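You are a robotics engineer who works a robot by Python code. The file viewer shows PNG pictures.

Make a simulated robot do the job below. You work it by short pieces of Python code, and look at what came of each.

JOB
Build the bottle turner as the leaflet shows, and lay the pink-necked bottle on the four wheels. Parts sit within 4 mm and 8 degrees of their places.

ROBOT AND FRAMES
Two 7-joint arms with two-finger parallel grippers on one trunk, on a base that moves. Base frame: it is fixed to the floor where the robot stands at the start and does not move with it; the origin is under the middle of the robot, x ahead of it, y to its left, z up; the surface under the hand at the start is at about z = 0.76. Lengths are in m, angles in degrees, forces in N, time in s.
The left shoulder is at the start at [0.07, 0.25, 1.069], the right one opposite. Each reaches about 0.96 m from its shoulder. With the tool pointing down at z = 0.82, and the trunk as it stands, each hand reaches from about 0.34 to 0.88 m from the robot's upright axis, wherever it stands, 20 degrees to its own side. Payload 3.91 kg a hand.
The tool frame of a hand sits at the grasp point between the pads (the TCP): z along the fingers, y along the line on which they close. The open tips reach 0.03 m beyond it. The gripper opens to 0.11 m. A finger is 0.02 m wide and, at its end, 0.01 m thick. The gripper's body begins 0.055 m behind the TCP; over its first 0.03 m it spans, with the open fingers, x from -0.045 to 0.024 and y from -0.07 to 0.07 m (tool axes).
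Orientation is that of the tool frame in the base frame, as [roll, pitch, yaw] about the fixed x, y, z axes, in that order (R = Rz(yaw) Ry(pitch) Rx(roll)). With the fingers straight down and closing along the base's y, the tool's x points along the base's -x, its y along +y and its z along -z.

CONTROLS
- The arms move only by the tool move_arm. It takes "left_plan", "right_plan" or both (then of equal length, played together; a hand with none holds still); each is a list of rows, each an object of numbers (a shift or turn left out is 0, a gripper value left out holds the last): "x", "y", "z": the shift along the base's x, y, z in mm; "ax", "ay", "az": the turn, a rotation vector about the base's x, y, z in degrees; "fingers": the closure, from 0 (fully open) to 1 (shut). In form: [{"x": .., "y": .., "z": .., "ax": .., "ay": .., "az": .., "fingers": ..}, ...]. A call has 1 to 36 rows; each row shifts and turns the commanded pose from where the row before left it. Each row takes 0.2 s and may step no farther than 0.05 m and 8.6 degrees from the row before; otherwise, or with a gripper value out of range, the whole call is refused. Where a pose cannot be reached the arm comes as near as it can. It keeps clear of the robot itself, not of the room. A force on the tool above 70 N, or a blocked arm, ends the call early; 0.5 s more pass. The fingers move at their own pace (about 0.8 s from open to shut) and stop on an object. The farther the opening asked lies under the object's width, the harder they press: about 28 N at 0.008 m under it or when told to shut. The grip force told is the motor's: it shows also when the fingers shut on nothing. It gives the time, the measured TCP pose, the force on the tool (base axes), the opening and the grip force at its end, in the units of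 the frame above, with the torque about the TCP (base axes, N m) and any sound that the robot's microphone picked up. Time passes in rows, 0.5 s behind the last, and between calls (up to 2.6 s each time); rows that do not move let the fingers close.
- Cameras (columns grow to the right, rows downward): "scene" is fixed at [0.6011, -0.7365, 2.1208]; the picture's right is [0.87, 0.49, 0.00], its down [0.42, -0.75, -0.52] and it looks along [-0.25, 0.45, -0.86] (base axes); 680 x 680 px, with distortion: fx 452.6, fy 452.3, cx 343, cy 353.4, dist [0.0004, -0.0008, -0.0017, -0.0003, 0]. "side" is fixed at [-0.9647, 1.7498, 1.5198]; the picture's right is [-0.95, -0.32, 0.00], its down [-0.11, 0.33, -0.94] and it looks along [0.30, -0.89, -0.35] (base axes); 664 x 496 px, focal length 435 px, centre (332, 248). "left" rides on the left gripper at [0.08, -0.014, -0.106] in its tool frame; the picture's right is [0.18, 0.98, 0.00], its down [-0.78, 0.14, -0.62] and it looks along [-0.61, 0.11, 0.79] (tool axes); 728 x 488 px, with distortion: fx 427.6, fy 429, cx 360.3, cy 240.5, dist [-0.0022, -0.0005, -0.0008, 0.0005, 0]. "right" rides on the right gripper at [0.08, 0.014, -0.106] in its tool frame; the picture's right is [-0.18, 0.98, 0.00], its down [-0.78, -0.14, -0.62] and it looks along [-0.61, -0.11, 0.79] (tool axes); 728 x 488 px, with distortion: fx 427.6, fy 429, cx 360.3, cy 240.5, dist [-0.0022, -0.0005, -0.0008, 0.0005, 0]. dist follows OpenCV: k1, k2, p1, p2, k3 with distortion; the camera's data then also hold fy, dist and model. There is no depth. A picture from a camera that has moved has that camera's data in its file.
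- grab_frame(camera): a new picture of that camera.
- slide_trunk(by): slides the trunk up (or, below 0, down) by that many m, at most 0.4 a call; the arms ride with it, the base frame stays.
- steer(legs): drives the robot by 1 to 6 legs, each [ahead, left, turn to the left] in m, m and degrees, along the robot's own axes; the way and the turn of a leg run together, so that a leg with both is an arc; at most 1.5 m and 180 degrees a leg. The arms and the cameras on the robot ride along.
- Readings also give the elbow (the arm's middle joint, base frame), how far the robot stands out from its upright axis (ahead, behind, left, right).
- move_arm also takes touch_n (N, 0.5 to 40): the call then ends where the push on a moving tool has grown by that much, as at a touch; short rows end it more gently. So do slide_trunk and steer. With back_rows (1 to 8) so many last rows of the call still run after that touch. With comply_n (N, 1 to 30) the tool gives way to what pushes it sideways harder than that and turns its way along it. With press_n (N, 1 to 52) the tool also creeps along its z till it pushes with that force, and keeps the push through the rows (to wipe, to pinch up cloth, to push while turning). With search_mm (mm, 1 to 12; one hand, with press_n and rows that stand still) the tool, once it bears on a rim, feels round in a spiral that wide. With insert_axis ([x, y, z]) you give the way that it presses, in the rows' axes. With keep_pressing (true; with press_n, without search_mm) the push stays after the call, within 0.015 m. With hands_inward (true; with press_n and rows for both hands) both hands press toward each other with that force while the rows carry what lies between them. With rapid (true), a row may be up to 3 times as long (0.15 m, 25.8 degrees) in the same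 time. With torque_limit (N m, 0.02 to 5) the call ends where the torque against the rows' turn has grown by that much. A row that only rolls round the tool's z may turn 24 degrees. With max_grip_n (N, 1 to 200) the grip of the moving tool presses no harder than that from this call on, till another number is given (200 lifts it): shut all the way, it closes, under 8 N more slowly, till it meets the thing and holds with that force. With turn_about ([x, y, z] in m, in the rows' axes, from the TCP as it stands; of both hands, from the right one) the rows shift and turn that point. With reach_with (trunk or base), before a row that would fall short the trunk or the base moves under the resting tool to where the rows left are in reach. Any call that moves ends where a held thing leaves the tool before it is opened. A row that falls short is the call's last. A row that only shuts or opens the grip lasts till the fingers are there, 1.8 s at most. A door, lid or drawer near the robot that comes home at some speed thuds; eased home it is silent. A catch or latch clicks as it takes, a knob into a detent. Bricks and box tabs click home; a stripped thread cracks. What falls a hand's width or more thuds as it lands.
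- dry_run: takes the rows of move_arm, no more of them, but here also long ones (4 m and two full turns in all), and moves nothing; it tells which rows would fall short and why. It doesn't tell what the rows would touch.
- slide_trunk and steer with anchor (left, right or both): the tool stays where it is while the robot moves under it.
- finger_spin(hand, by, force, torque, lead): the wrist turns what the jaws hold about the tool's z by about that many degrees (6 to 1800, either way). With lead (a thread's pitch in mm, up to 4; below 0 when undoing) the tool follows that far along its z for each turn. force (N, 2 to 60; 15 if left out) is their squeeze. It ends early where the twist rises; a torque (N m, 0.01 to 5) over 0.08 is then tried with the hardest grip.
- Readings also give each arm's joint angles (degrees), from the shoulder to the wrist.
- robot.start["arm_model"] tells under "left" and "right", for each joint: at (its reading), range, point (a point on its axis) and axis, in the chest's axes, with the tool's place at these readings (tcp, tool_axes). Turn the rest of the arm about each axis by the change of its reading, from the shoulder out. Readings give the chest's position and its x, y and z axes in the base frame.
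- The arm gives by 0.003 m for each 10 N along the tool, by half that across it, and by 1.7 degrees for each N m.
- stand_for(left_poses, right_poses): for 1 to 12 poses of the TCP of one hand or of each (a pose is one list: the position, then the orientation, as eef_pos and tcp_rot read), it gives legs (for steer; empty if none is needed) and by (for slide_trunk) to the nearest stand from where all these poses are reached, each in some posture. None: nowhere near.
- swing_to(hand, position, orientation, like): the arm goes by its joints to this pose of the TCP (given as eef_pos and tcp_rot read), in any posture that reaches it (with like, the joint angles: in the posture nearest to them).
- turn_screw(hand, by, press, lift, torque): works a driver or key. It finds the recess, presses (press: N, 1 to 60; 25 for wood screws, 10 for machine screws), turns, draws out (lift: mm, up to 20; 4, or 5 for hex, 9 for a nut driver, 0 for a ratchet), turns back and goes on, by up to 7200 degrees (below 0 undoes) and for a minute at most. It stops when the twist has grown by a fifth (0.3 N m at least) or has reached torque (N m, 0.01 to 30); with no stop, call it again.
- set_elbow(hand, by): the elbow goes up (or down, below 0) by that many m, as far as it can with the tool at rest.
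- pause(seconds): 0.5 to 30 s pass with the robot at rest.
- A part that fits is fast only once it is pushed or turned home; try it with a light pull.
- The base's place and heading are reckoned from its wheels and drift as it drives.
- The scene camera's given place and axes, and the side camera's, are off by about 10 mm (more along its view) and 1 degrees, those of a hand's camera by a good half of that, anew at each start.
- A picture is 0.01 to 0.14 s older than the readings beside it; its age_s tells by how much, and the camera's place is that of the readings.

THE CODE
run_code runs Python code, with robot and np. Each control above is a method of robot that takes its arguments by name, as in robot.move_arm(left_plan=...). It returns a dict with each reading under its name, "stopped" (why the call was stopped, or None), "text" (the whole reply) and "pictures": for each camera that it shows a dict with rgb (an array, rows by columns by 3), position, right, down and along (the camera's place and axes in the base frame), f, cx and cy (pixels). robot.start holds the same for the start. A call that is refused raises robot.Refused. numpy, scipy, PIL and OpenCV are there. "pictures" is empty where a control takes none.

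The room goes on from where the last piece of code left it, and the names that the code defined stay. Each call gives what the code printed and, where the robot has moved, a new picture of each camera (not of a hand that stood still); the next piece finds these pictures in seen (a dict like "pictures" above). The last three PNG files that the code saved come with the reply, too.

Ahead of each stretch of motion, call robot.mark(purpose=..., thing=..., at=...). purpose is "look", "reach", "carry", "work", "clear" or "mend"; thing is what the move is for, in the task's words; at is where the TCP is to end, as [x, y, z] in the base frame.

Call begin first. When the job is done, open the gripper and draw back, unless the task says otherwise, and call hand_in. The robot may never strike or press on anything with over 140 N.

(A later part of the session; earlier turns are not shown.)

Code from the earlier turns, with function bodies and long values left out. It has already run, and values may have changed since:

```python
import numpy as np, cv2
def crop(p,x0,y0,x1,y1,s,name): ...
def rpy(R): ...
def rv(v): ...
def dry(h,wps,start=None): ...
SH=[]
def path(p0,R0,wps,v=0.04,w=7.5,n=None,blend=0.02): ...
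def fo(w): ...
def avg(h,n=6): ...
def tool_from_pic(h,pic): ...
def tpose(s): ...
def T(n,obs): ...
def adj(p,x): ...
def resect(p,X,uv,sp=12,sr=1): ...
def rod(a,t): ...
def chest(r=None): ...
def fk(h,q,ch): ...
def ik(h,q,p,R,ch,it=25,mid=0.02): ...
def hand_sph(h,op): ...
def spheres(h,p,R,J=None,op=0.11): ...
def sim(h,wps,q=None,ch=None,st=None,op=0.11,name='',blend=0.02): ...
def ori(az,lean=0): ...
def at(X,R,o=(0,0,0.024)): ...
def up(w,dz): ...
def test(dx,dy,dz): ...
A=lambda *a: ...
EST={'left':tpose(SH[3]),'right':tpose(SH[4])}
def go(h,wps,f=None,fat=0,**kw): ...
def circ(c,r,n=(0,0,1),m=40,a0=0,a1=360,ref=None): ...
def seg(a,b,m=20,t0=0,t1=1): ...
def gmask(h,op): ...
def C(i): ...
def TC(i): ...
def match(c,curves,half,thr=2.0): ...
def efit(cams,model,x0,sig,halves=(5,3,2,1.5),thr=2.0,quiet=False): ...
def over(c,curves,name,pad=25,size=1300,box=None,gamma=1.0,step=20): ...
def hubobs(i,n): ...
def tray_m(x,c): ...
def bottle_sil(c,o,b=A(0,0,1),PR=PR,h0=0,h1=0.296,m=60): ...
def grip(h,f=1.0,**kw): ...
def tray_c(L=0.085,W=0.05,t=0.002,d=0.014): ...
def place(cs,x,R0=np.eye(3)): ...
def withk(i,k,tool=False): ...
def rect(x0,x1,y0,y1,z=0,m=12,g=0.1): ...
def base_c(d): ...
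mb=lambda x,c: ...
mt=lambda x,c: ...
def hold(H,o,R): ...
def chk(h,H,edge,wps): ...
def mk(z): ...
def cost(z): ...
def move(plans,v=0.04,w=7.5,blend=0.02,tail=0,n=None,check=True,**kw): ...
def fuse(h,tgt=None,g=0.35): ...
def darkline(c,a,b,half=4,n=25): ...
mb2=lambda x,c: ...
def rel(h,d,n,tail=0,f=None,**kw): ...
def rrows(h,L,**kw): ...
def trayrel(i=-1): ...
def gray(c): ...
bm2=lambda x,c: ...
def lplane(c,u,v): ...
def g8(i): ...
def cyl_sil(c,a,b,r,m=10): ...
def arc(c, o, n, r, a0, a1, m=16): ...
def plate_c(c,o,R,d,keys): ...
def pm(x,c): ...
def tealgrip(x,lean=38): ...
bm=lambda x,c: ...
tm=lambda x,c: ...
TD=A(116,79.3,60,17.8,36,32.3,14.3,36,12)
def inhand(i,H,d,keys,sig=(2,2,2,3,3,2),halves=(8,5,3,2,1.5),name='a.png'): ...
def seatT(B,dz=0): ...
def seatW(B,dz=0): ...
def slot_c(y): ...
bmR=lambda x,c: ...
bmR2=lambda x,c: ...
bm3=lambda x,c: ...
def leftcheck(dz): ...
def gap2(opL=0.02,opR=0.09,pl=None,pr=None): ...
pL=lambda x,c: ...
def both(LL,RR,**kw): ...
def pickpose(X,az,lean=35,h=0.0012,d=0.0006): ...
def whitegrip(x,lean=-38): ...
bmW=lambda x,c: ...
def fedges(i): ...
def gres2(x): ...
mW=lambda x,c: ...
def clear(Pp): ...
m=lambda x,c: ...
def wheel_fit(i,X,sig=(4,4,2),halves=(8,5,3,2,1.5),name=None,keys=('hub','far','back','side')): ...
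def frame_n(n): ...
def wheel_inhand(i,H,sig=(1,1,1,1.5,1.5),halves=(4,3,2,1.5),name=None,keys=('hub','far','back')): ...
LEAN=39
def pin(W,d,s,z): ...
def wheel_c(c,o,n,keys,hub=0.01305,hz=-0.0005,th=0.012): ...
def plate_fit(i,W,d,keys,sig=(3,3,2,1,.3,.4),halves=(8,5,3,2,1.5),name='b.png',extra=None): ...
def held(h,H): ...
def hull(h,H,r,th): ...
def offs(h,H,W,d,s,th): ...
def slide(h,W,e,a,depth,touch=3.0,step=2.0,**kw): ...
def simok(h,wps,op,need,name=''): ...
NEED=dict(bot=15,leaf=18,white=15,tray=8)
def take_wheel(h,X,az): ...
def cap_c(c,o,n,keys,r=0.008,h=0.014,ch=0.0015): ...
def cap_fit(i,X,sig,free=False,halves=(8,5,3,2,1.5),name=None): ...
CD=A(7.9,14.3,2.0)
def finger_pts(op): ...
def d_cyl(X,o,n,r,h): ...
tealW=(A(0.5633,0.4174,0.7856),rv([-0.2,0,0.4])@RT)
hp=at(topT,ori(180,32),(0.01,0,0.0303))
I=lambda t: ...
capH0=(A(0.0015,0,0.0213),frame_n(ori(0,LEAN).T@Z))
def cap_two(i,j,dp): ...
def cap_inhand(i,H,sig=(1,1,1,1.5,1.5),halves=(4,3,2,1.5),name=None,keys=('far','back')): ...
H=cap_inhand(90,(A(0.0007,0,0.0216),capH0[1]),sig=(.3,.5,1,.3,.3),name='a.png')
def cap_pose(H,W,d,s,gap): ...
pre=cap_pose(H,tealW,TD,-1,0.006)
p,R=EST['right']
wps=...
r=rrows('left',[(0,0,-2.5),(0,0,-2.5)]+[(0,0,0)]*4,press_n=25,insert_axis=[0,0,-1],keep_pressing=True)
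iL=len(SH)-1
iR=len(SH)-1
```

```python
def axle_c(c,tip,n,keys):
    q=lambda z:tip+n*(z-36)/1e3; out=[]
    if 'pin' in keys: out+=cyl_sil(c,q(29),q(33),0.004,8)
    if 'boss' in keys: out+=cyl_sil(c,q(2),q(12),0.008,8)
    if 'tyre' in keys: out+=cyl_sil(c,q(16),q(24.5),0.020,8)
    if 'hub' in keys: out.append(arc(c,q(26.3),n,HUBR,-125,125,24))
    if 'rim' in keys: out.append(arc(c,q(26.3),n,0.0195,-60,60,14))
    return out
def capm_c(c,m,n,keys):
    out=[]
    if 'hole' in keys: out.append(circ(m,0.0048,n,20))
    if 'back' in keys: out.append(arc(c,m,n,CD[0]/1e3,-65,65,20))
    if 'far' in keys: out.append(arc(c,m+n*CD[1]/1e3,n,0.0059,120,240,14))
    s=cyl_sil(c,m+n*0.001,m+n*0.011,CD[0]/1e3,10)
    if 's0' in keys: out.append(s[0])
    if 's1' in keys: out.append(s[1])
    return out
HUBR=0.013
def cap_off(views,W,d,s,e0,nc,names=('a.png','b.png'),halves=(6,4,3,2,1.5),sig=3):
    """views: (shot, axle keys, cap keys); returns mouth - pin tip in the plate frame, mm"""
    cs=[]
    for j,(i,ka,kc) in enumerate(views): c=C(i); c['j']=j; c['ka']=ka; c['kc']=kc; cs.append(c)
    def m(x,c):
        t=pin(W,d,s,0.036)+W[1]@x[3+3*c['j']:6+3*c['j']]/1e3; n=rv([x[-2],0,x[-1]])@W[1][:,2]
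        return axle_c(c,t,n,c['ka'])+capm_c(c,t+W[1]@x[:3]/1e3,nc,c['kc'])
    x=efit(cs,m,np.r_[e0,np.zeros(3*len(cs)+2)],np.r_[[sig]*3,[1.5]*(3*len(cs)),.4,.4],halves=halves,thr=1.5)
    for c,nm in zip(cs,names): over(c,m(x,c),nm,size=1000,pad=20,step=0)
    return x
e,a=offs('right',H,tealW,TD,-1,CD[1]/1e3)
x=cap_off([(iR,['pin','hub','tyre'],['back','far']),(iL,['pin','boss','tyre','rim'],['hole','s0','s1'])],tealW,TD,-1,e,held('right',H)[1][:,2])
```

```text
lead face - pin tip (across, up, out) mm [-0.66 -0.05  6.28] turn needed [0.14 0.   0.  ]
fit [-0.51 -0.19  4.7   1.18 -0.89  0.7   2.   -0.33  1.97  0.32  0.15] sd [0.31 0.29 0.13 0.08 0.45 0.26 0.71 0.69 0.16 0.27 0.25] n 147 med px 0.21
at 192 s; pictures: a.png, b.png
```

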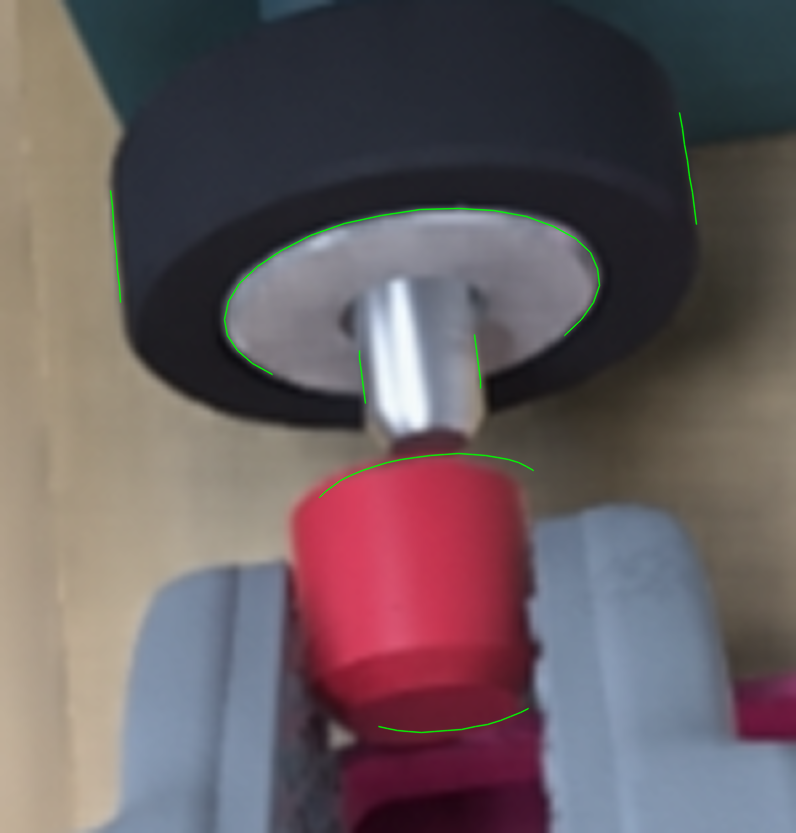

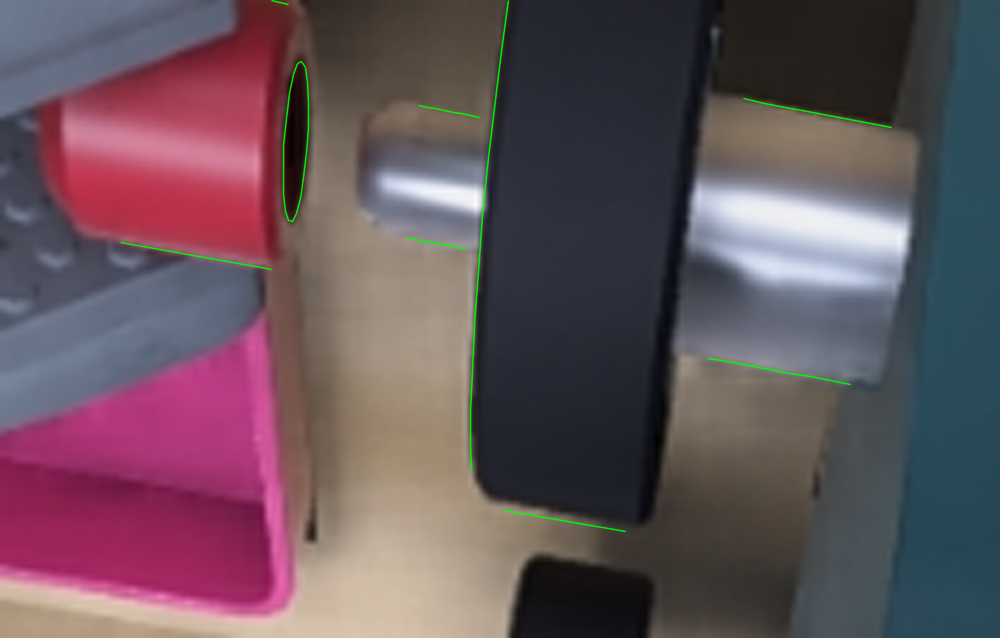

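```python
def capm_c(c,m,n,keys):
    out=[]
    if 'hole' in keys: out.append(circ(m,0.0048,n,20))
    if 'back' in keys: out.append(arc(c,m,n,CD[0]/1e3,-88,88,30))
    if 'far' in keys: out.append(arc(c,m+n*CD[1]/1e3,n,0.0059,100,260,20))
    if 'sm' in keys: out+=cyl_sil(c,m+n*0.0005,m+n*0.0025,CD[0]/1e3,6)
    s=cyl_sil(c,m+n*0.001,m+n*0.011,CD[0]/1e3,10)
    if 's0' in keys: out.append(s[0])
    if 's1' in keys: out.append(s[1])
    return out
x=cap_off([(iR,['pin','hub','tyre'],['back','far','sm']),(iL,['pin','boss','tyre','rim'],['hole','s0','s1'])],tealW,TD,-1,A(-1.8,0.8,5),held('right',H)[1][:,2],halves=(4,3,2,1.5))
```

```text
fit [-1.73  0.94  3.34  1.14 -1.18  0.51  2.01 -0.36  2.02  0.29  0.09] sd [0.15 0.19 0.13 0.08 0.42 0.24 0.71 0.7  0.15 0.27 0.24] n 138 med px 0.19
at 192 s; pictures: a.png, b.png
```

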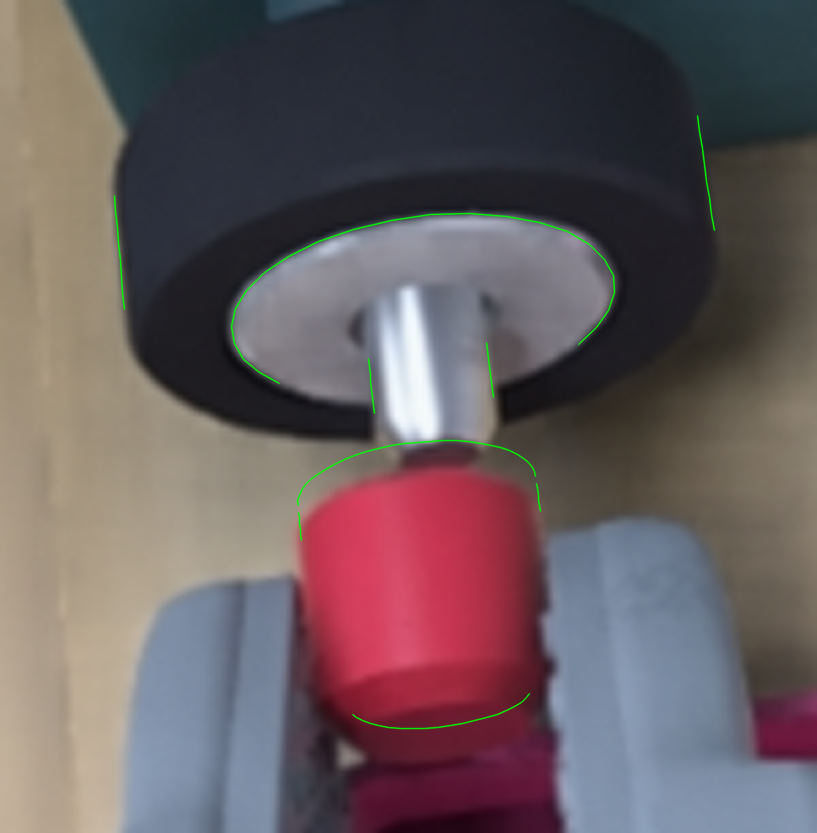

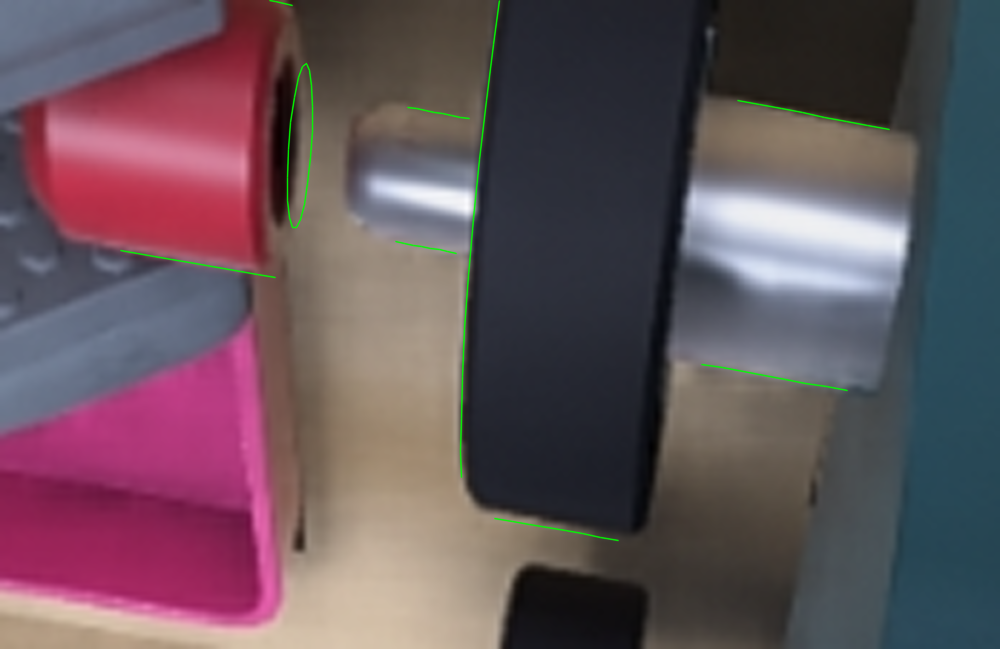

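```python
e=A(-1.7,0.75,4.6); p0=EST['right'][0].copy()
robot.mark(purpose='carry',thing='cap',at=[float(v) for v in p0+A(0.0017,0.0135,-0.00075)])
r=slide('right',tealW,e,A(0,0,0),9.0,touch=4)
print(r['text']); print('went',(EST['right'][0]-p0)*1e3)
crop(avg('left',4),200,0,400,110,6,'a.png'); crop(SH[-1]['pic'],300,90,440,230,7,'b.png')
```

```text
t 194.7 stopped: None base [0.0705, -0.0227, 0.0] chest z 1.0674
  right [0.5286, 0.3557, 0.8291] [-180.0, -50.5, 90.4] F [-0.2, -2.3, -0.4] T [-0.08, 0.01, 0.02] op 0.0148 g 28.2 
    q [68.9, -13.7, -85.3, 76.3, -110.0, 43.8, -3.0] elb [0.4991, -0.1611, 0.9302]
  * left_still pressing with 25
  * right joints allow a turn about the tool's z of [130.0, -170.0]
shot 94 right
   right err mm [-0.5 -2.  -0.5] deg [-0.26 -0.05  0.03]
clock: 194.7
left_eef_pos: [0.5245, 0.4234, 0.8957]
left_tcp_rot: [179.5, 32.9, 179.6]
left_ft_force: [-0.9, 4.6, 23.5]
left_still pressing with: 25
left_torque: [0.17, -0.18, 0.01]
left_opening: 0.0
left_grip_force: 21.9
left_joint angles: [54.5, 98.3, -59.6, 133.4, 67.5, -57.9, 44.1]
left_elbow: [0.1123, 0.627, 1.0995]
right_eef_pos: [0.5286, 0.3557, 0.8291]
right_tcp_rot: [-180.0, -50.5, 90.4]
right_ft_force: [-0.2, -2.3, -0.4]
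right_torque: [-0.08, 0.01, 0.02]
right_opening: 0.0148
right_grip_force: 28.2
right_joint angles: [68.9, -13.7, -85.3, 76.3, -110.0, 43.8, -3.0]
right_elbow: [0.4991, -0.1611, 0.9302]
right joints allow a turn about the tool's z of: [130.0, -170.0]
trunk travel left (down, up): [-0.503, 0.437]
robot x, y, heading: [0.0705, -0.0227, 0.0]
stands out: [0.516, 0.29, 0.725, 0.32]
chest position: [0.0711, -0.0237, 1.0674]
chest axes: [[1.0, -0.0001, -0.0012], [0.0001, 1.0, -0.0011], [0.0012, 0.0011, 1.0]]
went [ 1.4201 12.9127 -0.96  ]
at 195 s; pictures: scene, right, side, a.png, b.png
```

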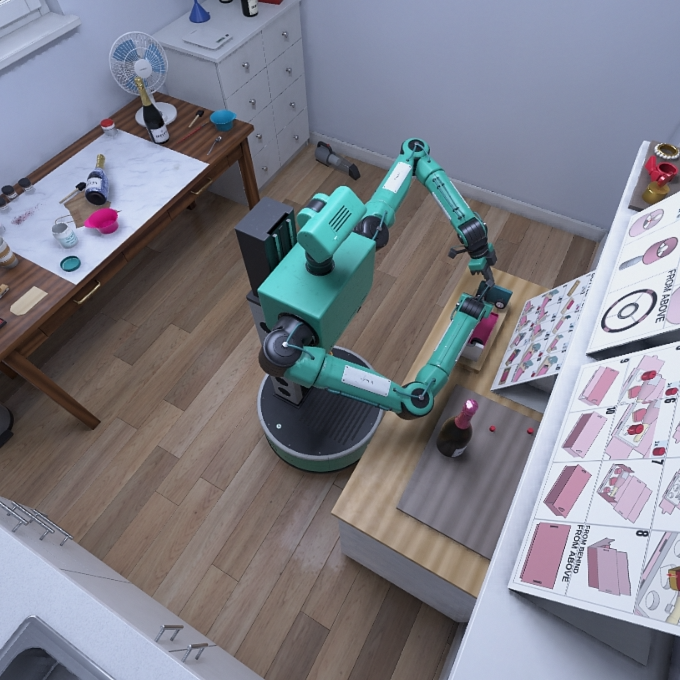

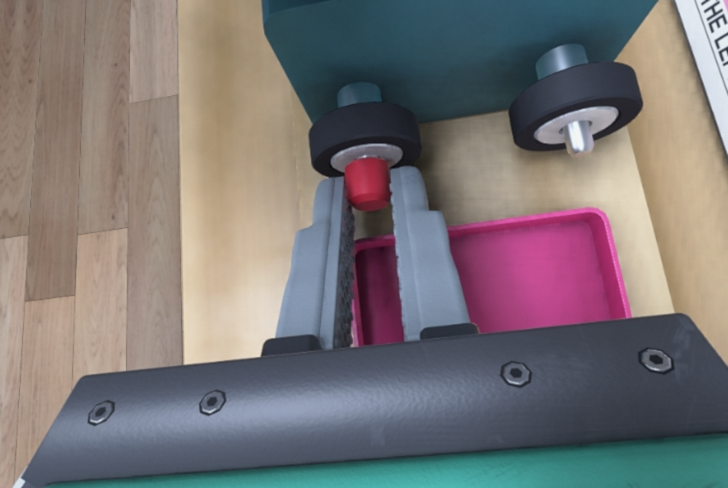

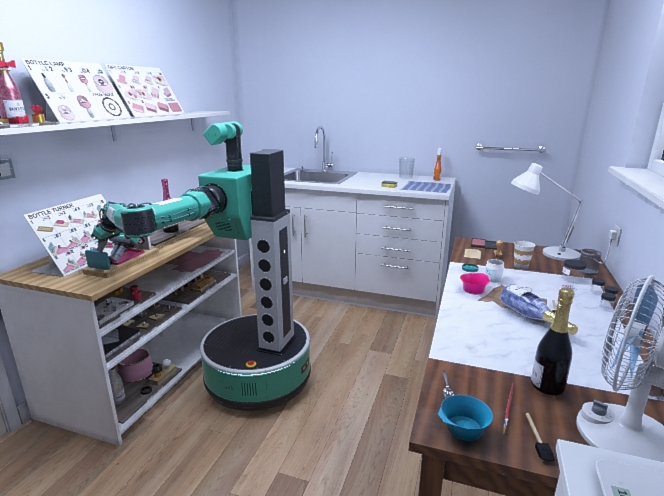

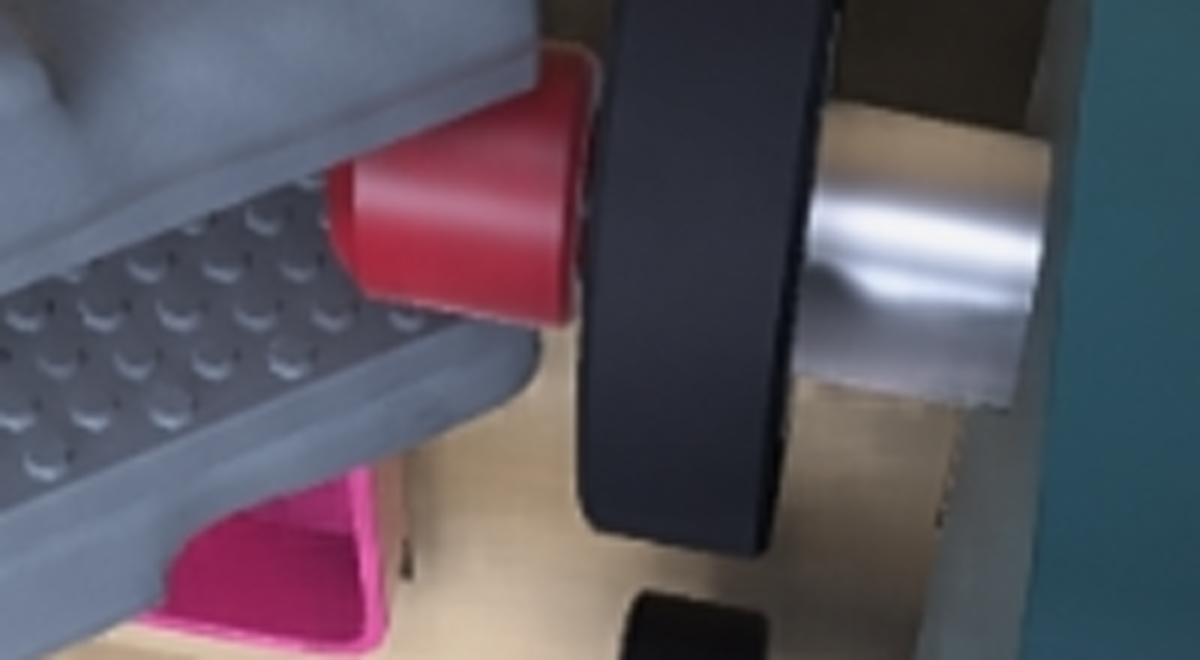

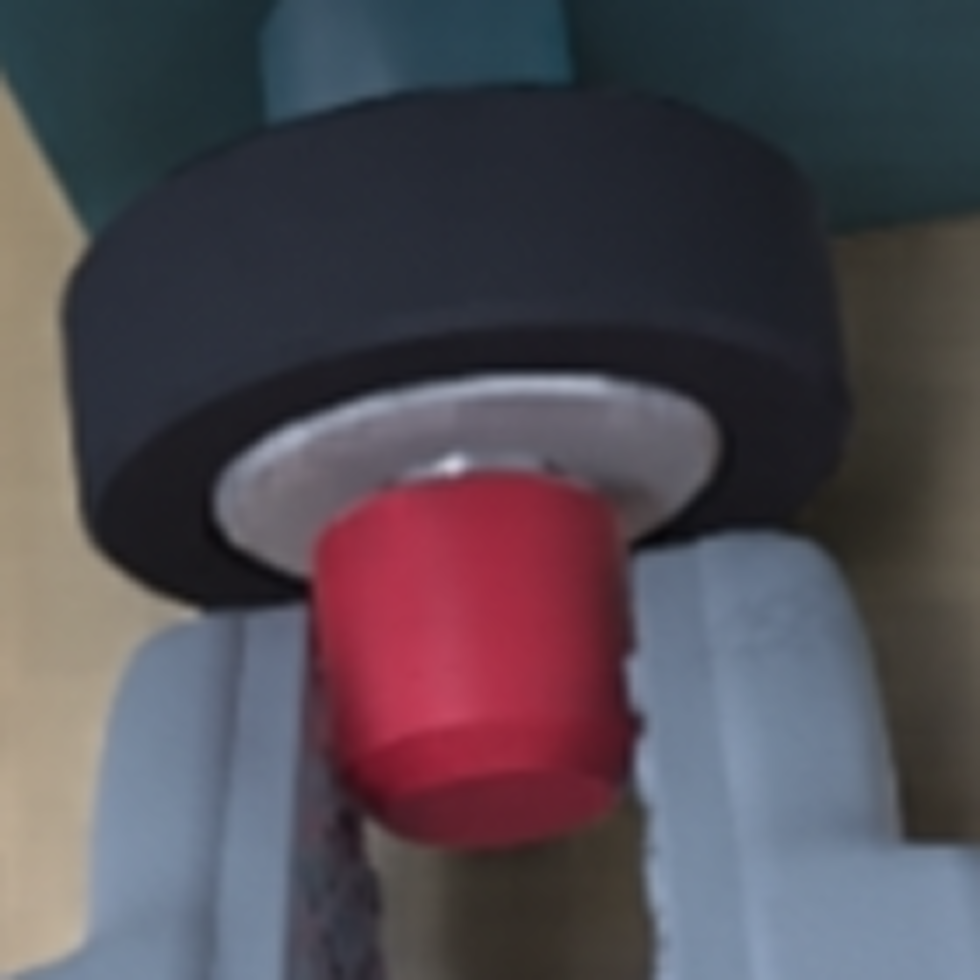

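```python
p1=EST['right'][0].copy(); nT=-tealW[1][:,2]
robot.mark(purpose='work',thing='cap',at=[float(v) for v in p1+nT*0.0015])
r=rrows('right',[(0,0,0)]*5,press_n=15,insert_axis=[float(v) for v in nT])
print(r['text']); print('went',(EST['right'][0]-p1)*1e3)
crop(avg('left',4),200,0,400,110,6,'a.png'); crop(SH[-1]['pic'],300,90,440,230,7,'b.png')
```

```text
t 195.9 stopped: None base [0.0705, -0.0227, 0.0] chest z 1.0693
  right [0.5289, 0.3582, 0.8305] [-179.9, -50.3, 90.2] F [-2.9, -13.3, -1.2] T [-0.14, 0.04, 0.14] op 0.0148 g 27.3 
    q [69.1, -14.1, -85.2, 75.5, -109.3, 44.1, -3.6] elb [0.497, -0.1615, 0.9316]
  * left_mean force [0.04, 5.73, 23.54]
  * left_still pressing with 25
  * right_mean force [-1.92, -10.45, -0.38]
  * right joints allow a turn about the tool's z of [120.0, -170.0]
  * heard snap
shot 95 right
clock: 195.9
left_eef_pos: [0.5246, 0.4246, 0.8968]
left_tcp_rot: [179.3, 32.8, 179.7]
left_ft_force: [0.8, 5.5, 24.0]
left_mean force: [0.04, 5.73, 23.54]
left_still pressing with: 25
left_torque: [0.19, -0.17, 0.03]
left_opening: 0.0
left_grip_force: 22.1
left_joint angles: [54.5, 98.4, -59.6, 133.3, 67.3, -58.0, 44.0]
left_elbow: [0.1123, 0.627, 1.0995]
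right_eef_pos: [0.5289, 0.3582, 0.8305]
right_tcp_rot: [-179.9, -50.3, 90.2]
right_ft_force: [-2.9, -13.3, -1.2]
right_mean force: [-1.92, -10.45, -0.38]
right_torque: [-0.14, 0.04, 0.14]
right_opening: 0.0148
right_grip_force: 27.3
right_joint angles: [69.1, -14.1, -85.2, 75.5, -109.3, 44.1, -3.6]
right_elbow: [0.497, -0.1615, 0.9316]
right joints allow a turn about the tool's z of: [120.0, -170.0]
trunk travel left (down, up): [-0.503, 0.437]
robot x, y, heading: [0.0705, -0.0227, 0.0]
stands out: [0.516, 0.29, 0.724, 0.322]
chest position: [0.0708, -0.0245, 1.0693]
chest axes: [[1.0, -0.0002, -0.0009], [0.0002, 1.0, -0.0003], [0.0009, 0.0003, 1.0]]
heard: snap
went [-0.0872  1.5167  0.4582]
at 196 s; pictures: scene, side, a.png, b.png
```

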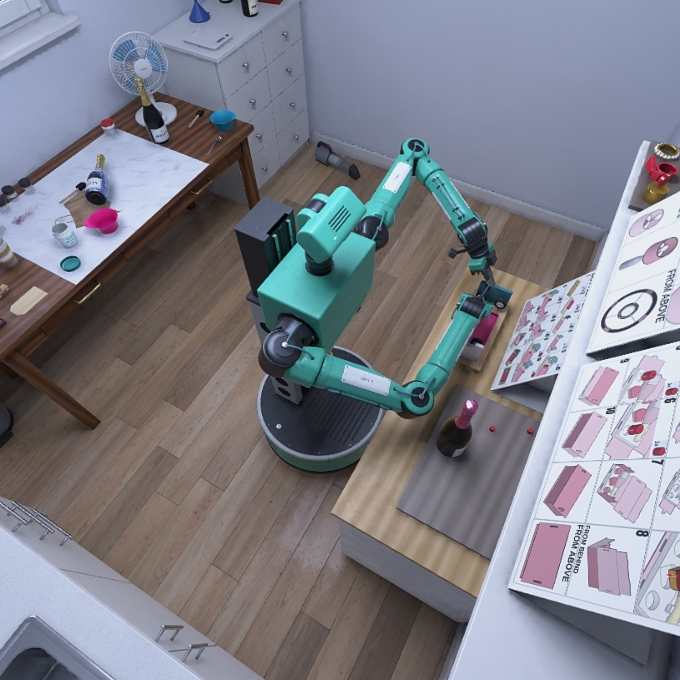

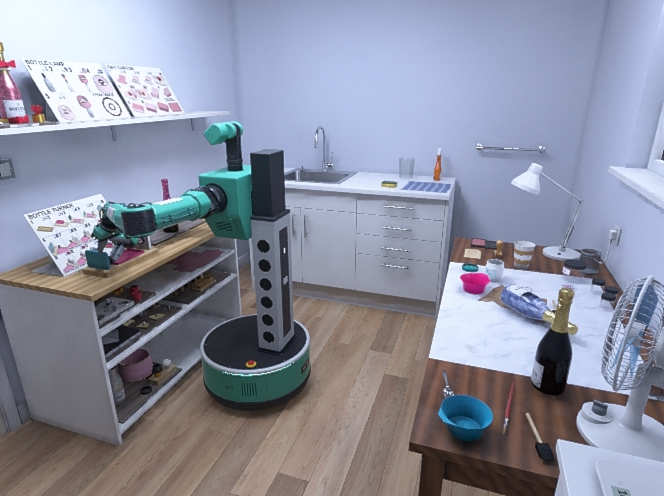

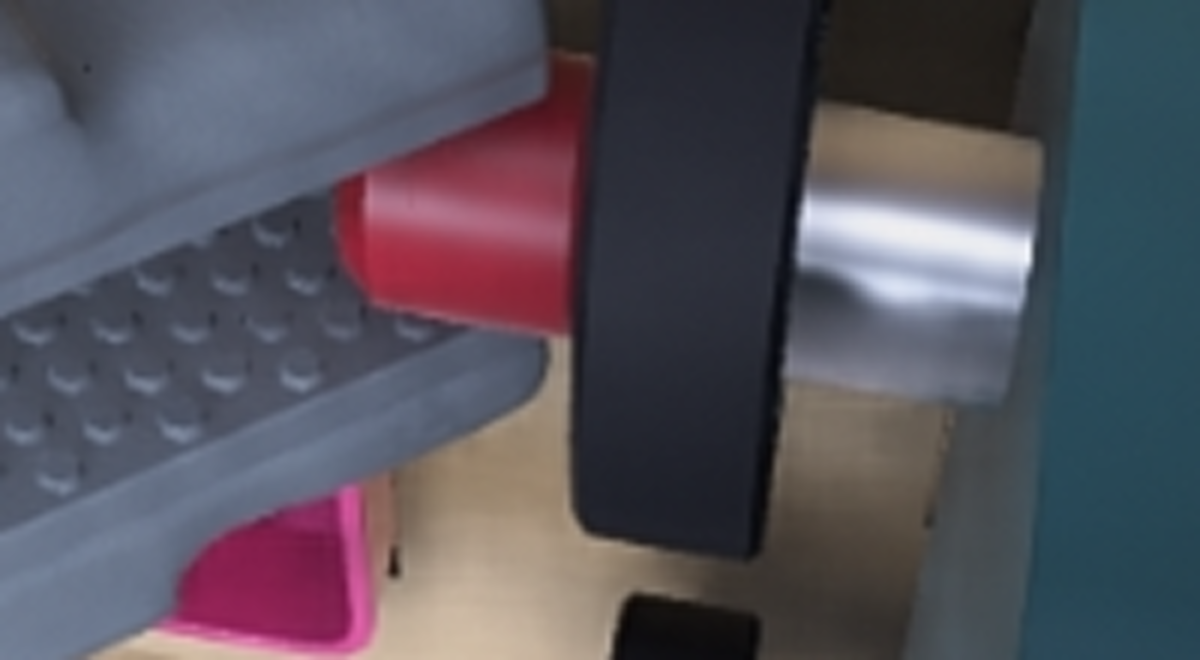

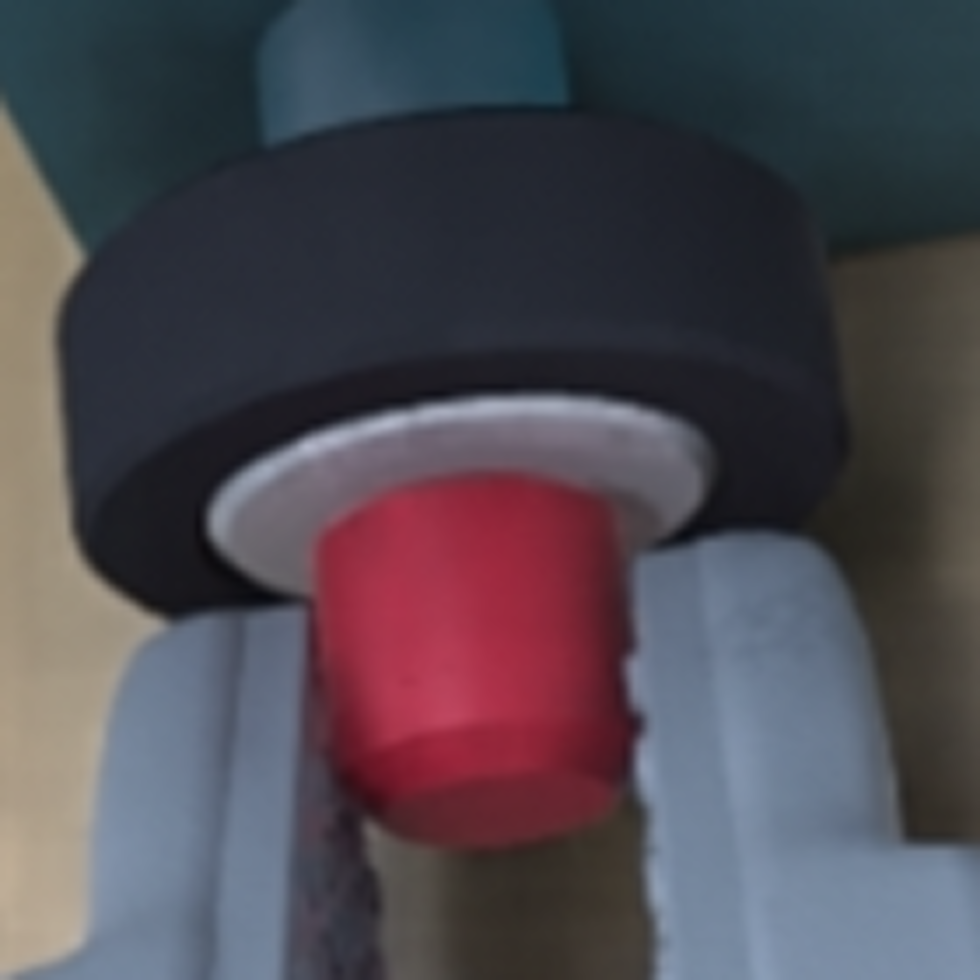

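```python
p2=EST['right'][0].copy()
robot.mark(purpose='work',thing='cap',at=[float(v) for v in p2-nT*0.001])
r=rrows('right',[tuple(-nT*2.2)]*3+[(0,0,0)]*2)
print('went',(EST['right'][0]-p2)*1e3)
crop(avg('left',4),200,0,400,110,4,'a.png')
```

```text
t 197.0 stopped: None base [0.0706, -0.0225, 0.0] chest z 1.0692
  right [0.5288, 0.358, 0.8301] [-179.8, -50.6, 90.3] F [-0.1, 1.2, -1.8] T [-0.01, 0.01, 0.0] op 0.0148 g 28.1 
    q [68.9, -13.7, -85.2, 76.2, -109.9, 43.7, -3.1] elb [0.4963, -0.1626, 0.9342]
  * left_mean force [0.43, 2.5, 25.0]
  * left_still pressing with 25
  * right_mean force [0.62, 1.38, -1.63]
  * right joints allow a turn about the tool's z of [120.0, -170.0]
shot 96 right
   right err mm [-0.2  6.2 -0.1] deg [ 0.34 -0.    0.02]
went [-0.135  -0.357  -0.1094]
at 197 s; pictures: scene, side, a.png
```

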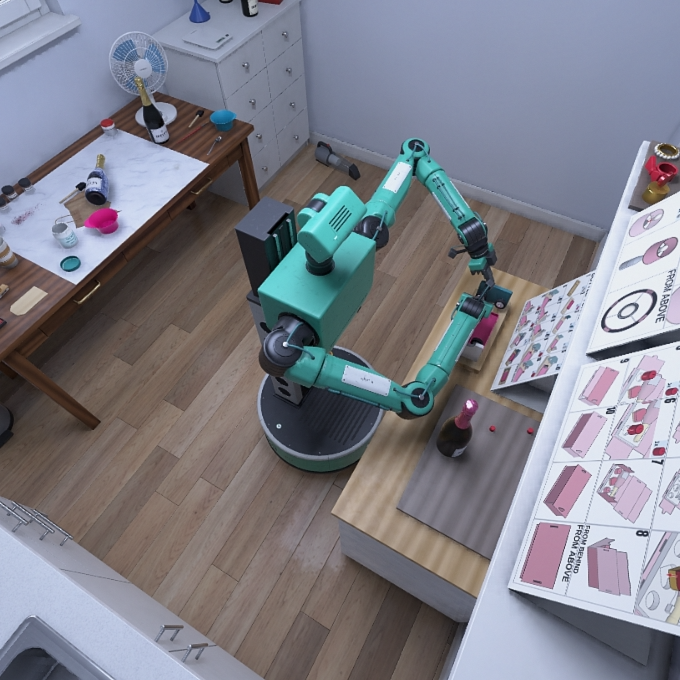

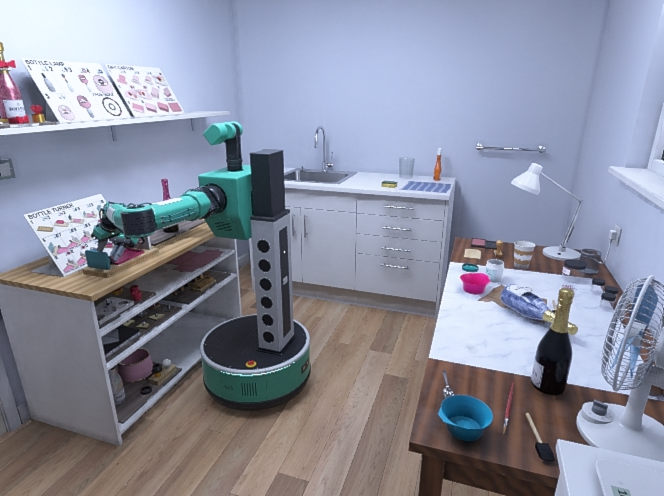

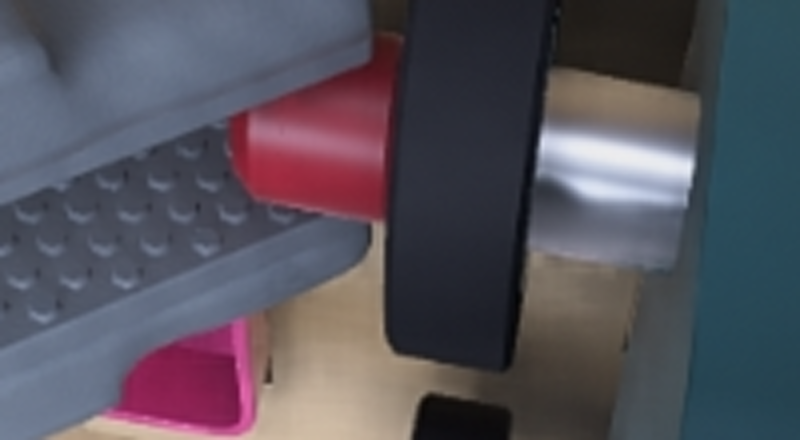

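```python
r=rrows('right',[tuple(-nT*1.2)]+[(0,0,0)]*2)
print('went',(EST['right'][0]-p2)*1e3)
c4=A(0.889,-0.2775,0.7715)
p,R=EST['right']
for az in(-110,-90,-70,90,105,120,140,160,180,200,215):
    g=pickpose(c4,az,LEAN,0.003); hov=up(g,0.035)
    if az<0:
        w=[(p+A(0,-0.018,0.004),R),(p+A(-0.012,-0.045,0.045),R),(A(0.455,0.08,0.93),ori(80,-30)),(A(0.475,-0.22,0.90),ori(20,5)),(A(0.62,-0.33,0.875),ori(-25,30)),hov,g]
    else:
        w=[(p+A(0,-0.018,0.004),R),(p+A(-0.012,-0.045,0.045),R),(A(0.455,0.08,0.93),ori(100,-30)),(A(0.48,-0.24,0.90),ori((az+100)/2,-10)),(A(0.64,-0.36,0.88),ori((3*az+100)/4,5)),(A(0.80,-0.34,0.865),ori(az,22)),hov,g]
    simok('right',w,0.032,NEED,str(az)); print('    ',dry('right',w)['text'][:150])
```

```text
t 197.7 stopped: None base [0.0706, -0.0226, 0.0] chest z 1.0692
  right [0.5288, 0.3558, 0.8306] [180.0, -50.8, 90.3] F [2.1, 6.3, -2.4] T [0.04, 0.05, -0.05] op 0.0148 g 27.8 
    q [68.8, -13.6, -85.2, 76.4, -110.2, 43.5, -2.9] elb [0.4969, -0.1603, 0.9333]
  * left_mean force [-0.5, 1.71, 25.21]
  * left_still pressing with 25
  * right_mean force [2.05, 5.98, -2.68]
  * right joints allow a turn about the tool's z of [130.0, -170.0]
shot 97 right
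   right err mm [ 0.  -0.1 -0.1] deg [ 0.19 -0.13 -0.12]
went [-0.1187 -1.5883 -0.1312]
-110 right ok q [ 78  31 -82  44 -62  65 112] err 0 {'bot': 41, 'leaf': 130, 'tab': 8, 'teal': 20, 'white': 28, 'tray': 23}
     every row is in reach
-90 right NOT OK q [ 80  13 -81   6 -59  88  79] err 14 {'bot': 41, 'leaf': 130, 'tab': 8, 'teal': 20, 'white': 28, 'tray': 23}
     every row is in reach
-70 right NOT OK q [ 82  11 -80   3 -63 100  63] err 46 {'bot': 42, 'leaf': 130, 'tab': 8, 'teal': 20, 'white': 28, 'tray': 23}
     right hand would fall short: row 6, 7 (row 6: the arm is stretched; short by 0.048 m and 8.0 degrees; no clear posture reaches the last pose from here
90 right NOT OK q [  82   -6 -103    7 -117   91  -74] err 0 {'bot': -42, 'leaf': 130, 'tab': 8, 'teal': 20, 'white': 29, 'tray': 23}
     every row is in reach
105 right ok q [  84    9 -101   40 -121   90  -70] err 0 {'bot': 17, 'leaf': 130, 'tab': 8, 'teal': 20, 'white': 29, 'tray': 23}
     every row is in reach
120 right ok q [  84   17 -100   54 -126   85  -77] err 0 {'bot': 34, 'leaf': 130, 'tab': 8, 'teal': 20, 'white': 29, 'tray': 23}
     every row is in reach
140 right ok q [  83   25  -96   66 -132   77  -89] err 0 {'bot': 42, 'leaf': 130, 'tab': 8, 'teal': 20, 'white': 29, 'tray': 23}
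     every row is in reach
160 right ok q [  80   32  -91   74 -134   66 -106] err 0 {'bot': 45, 'leaf': 130, 'tab': 8, 'teal': 20, 'white': 29, 'tray': 23}
     every row is in reach
180 right ok q [  76   37  -86   76 -128   55 -130] err 0 {'bot': 47, 'leaf': 130, 'tab': 8, 'teal': 20, 'white': 29, 'tray': 23}
     every row is in reach
200 right ok q [  78   40  -89   73 -109   44 -160] err 0 {'bot': 47, 'leaf': 130, 'tab': 8, 'teal': 20, 'white': 29, 'tray': 23}
     every row is in reach
215 right NOT OK q [  79   40  -89   68  -90   43 -172] err 89 {'bot': 47, 'leaf': 130, 'tab': 8, 'teal': 20, 'white': 29, 'tray': 23}
     right hand would fall short: row 6, 7, 8 (row 6: joint 7 at its end (1 is at the shoulder); short by 0.032 m and 7.0 degrees; another posture of the a
at 198 s; pictures: scene, side
```

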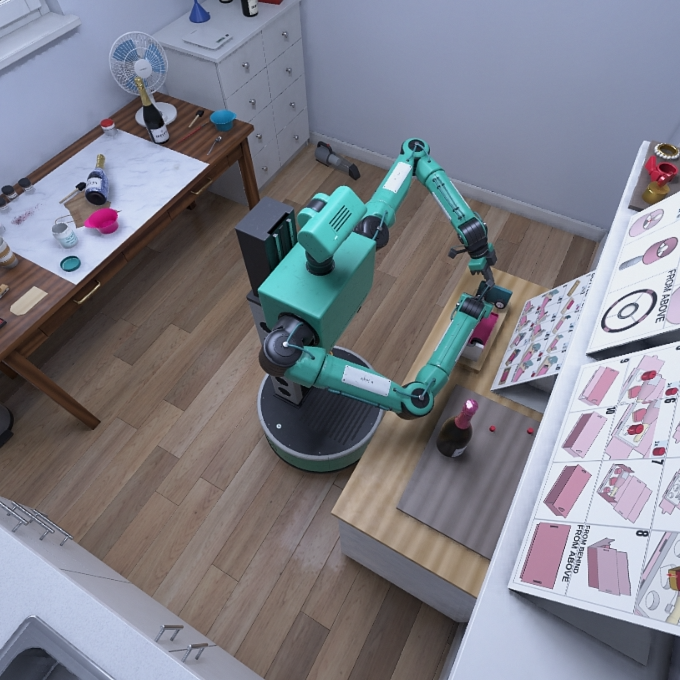

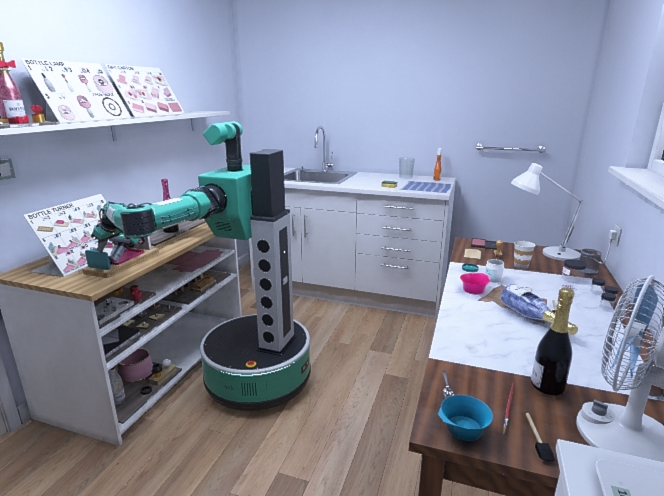

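```python
capT1=(EST['right'][0].copy(),EST['right'][1].copy()); H1=H
az=160; g=pickpose(c4,az,LEAN,0.003); hov=up(g,0.033)
robot.mark(purpose='clear',thing='cap',at=[float(v) for v in p+A(-0.012,-0.045,0.045)])
r=grip('right',fo(0.032)); fuse('right'); p,R=EST['right']
w=[(p+A(0,-0.018,0.004),R),(p+A(-0.012,-0.045,0.045),R),(A(0.455,0.08,0.93),ori(100,-30)),(A(0.48,-0.24,0.90),ori((az+100)/2,-10)),(A(0.64,-0.355,0.88),ori((3*az+100)/4,8)),(A(0.80,-0.33,0.86),ori(az,27)),hov]
assert simok('right',w,0.032,NEED)
robot.mark(purpose='reach',thing='cap',at=[float(v) for v in g[0]])
r=go('right',w,blend=0.025)
x=cap_fit(len(SH)-1,c4+A(0,0,CD[1]/1e3),[4,4,1.0],halves=(12,8,5,3,2,1.5),name='a.png')
crop(avg('left',4),200,0,400,180,4,'b.png')
```

```text
t 199.9 stopped: None base [0.0705, -0.0226, 0.0] chest z 1.0692
  right [0.5289, 0.3574, 0.8308] [180.0, -50.7, 90.3] F [0.5, 0.8, -0.4] T [-0.01, 0.0, 0.01] op 0.032 g 0.2 
    q [68.8, -13.7, -85.2, 76.1, -109.9, 43.6, -3.2] elb [0.4971, -0.1607, 0.93]
  * left_mean force [-0.12, 2.52, 24.55]
  * left_still pressing with 25
  * right_mean force [0.05, -0.01, -0.15]
  * right joints allow a turn about the tool's z of [120.0, -170.0]
shot 98 right
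   right err mm [1.  0.9 0.1] deg [-0.01 -0.04 -0.09]
shot 99 right
 right ok q [  82   32  -91   75 -132   69 -108] err 0 {'bot': 42, 'leaf': 129, 'tab': 37, 'teal': 19, 'white': 29, 'tray': 23}
t 206.8 stopped: None base [0.0705, -0.0226, 0.0] chest z 1.0676
  right [0.8771, -0.2768, 0.8354] [179.9, 39.0, 159.8] F [-0.5, -0.5, 0.0] T [-0.02, -0.03, 0.0] op 0.032 g 0.1 
    q [82.1, 32.9, -89.3, 76.4, -132.8, 69.8, -107.6] elb [0.4822, -0.4761, 1.0187]
  * left_still pressing with 25
  * right joints allow a turn about the tool's z of [300.0, -70.0]
shot 100 right
   right err mm [-0.6 -3.3 -1.3] deg [ 0.03 -0.04 -0.07]
fit [ 890.87 -278.26  786.35    7.9    14.3     2.  ] sd [0.5  0.23 0.33 0.01 0.01 0.01] n 64 med px 0.12
at 207 s; pictures: scene, right, side, a.png, b.png
```

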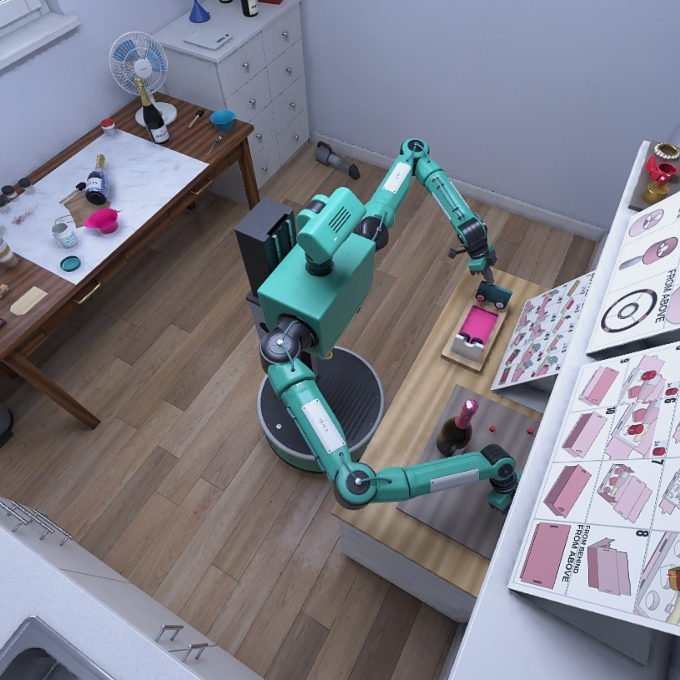

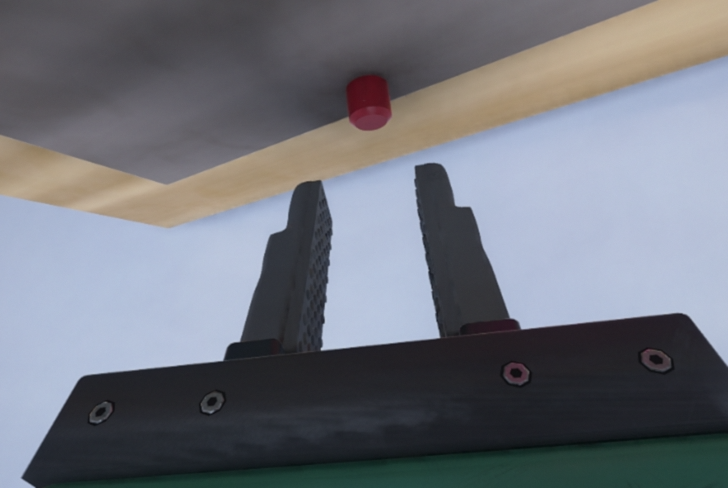

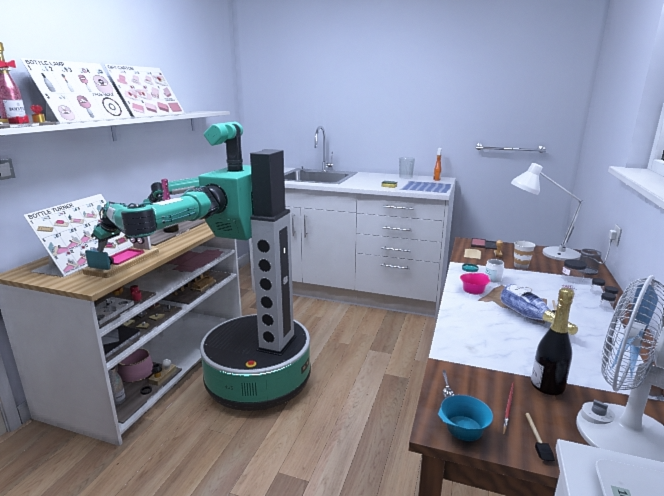

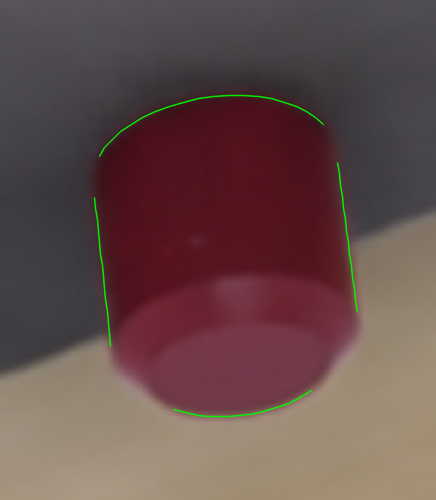

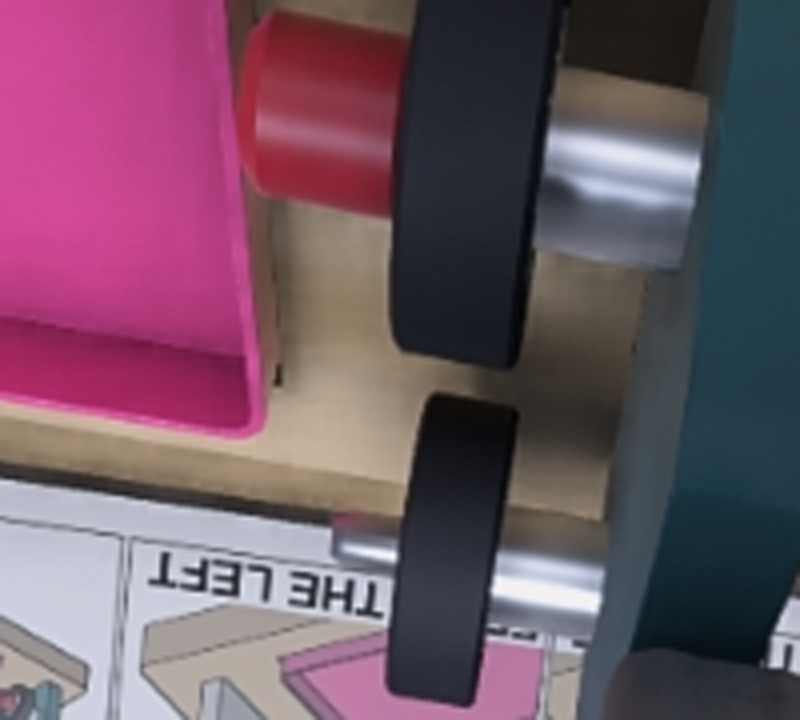

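```python
def pick_cap(h,x,az):
    Xb=A(x[0],x[1],x[2]-CD[1])/1e3; g=pickpose(Xb,az,LEAN,0.003)
    robot.mark(purpose='reach',thing='cap',at=[float(v) for v in g[0]])
    r=go(h,[g],v=0.015); y=cap_fit(len(SH)-1,x[:3]/1e3,[2,2,1.0])
    p,R=EST[h]; o=R.T@(y[:3]/1e3-p); print('cap top in tool',o*1e3)
    assert not r['bad'] and np.linalg.norm(o-capH0[0])<0.003
    r=grip(h)
    return cap_inhand(len(SH)-1,(A(o[0],0,o[2]),capH0[1]),sig=(.3,.5,1,.3,.3),name='a.png')
H=pick_cap('right',x,az); print(H[0])
tealW=(tealW[0]+A(0.0009,-0.0003,-0.0007),tealW[1])
pre=cap_pose(H,tealW,TD,1,0.006); p,R=EST['right']
wps=[(p+A(-0.004,0,0.03),R),(A(0.79,-0.33,0.865),ori(az,27)),(A(0.64,-0.355,0.88),ori(145,8)),(A(0.48,-0.24,0.90),ori(130,-10)),(A(0.465,0.10,0.935),ori(100,-32)),(pre[0]+A(-0.02,-0.035,0.05),pre[1]),pre]
simok('right',wps,0.015,NEED); print(dry('right',wps)['text'][:200])
print(min(gap2(0,0.015,None,w) for w in path(*EST['right'],wps)))
```

```text
t 207.9 stopped: None base [0.0705, -0.0226, 0.0] chest z 1.0676
  right [0.8792, -0.2731, 0.8057] [179.9, 39.0, 159.8] F [-0.3, 0.3, 0.8] T [-0.01, 0.0, 0.0] op 0.032 g 0.0 
    q [79.9, 31.7, -90.1, 74.4, -134.5, 67.5, -106.4] elb [0.486, -0.4695, 1.005]
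  * left_still pressing with 25
  * right joints allow a turn about the tool's z of [300.0, -70.0]
shot 101 right
   right err mm [-0.1  1.   1.5] deg [ 0.04 -0.   -0.12]
fit [ 890.55 -278.78  786.33    7.9    14.3     2.  ] sd [0.6  0.29 0.24 0.01 0.01 0.01] n 60 med px 0.17
cap top in tool [ 2.3304 -0.9054 22.0281]
t 208.9 stopped: None base [0.0705, -0.0226, 0.0] chest z 1.0676
  right [0.8794, -0.2734, 0.8053] [179.9, 39.0, 159.8] F [0.4, -0.8, -0.3] T [0.01, -0.01, -0.04] op 0.0151 g 27.8 
    q [79.9, 31.6, -90.1, 74.3, -134.5, 67.4, -106.4] elb [0.4829, -0.4679, 1.0026]
  * left_mean force [-0.84, 2.27, 25.8]
  * left_still pressing with 25
  * right_mean force [-0.12, -0.27, -0.02]
  * right joints allow a turn about the tool's z of [300.0, -70.0]
shot 102 right
   right err mm [0.1 0.4 0.5] deg [ 0.04  0.   -0.07]
fit [-0.06  0.26  0.58 -0.05 -0.  ] sd [0.16 0.44 0.17 0.3  0.3 ] n 27 med px 0.21
[ 0.0022 -0.0001  0.0214]
 right ok q [ 70 -14 -82  65 -98  44 -20] err 0 {'bot': 38, 'leaf': 64, 'tab': 17, 'teal': 25, 'white': 30, 'tray': 20}
every row is in reach
0.08229545684743256
at 209 s; pictures: scene, right, side, a.png
```

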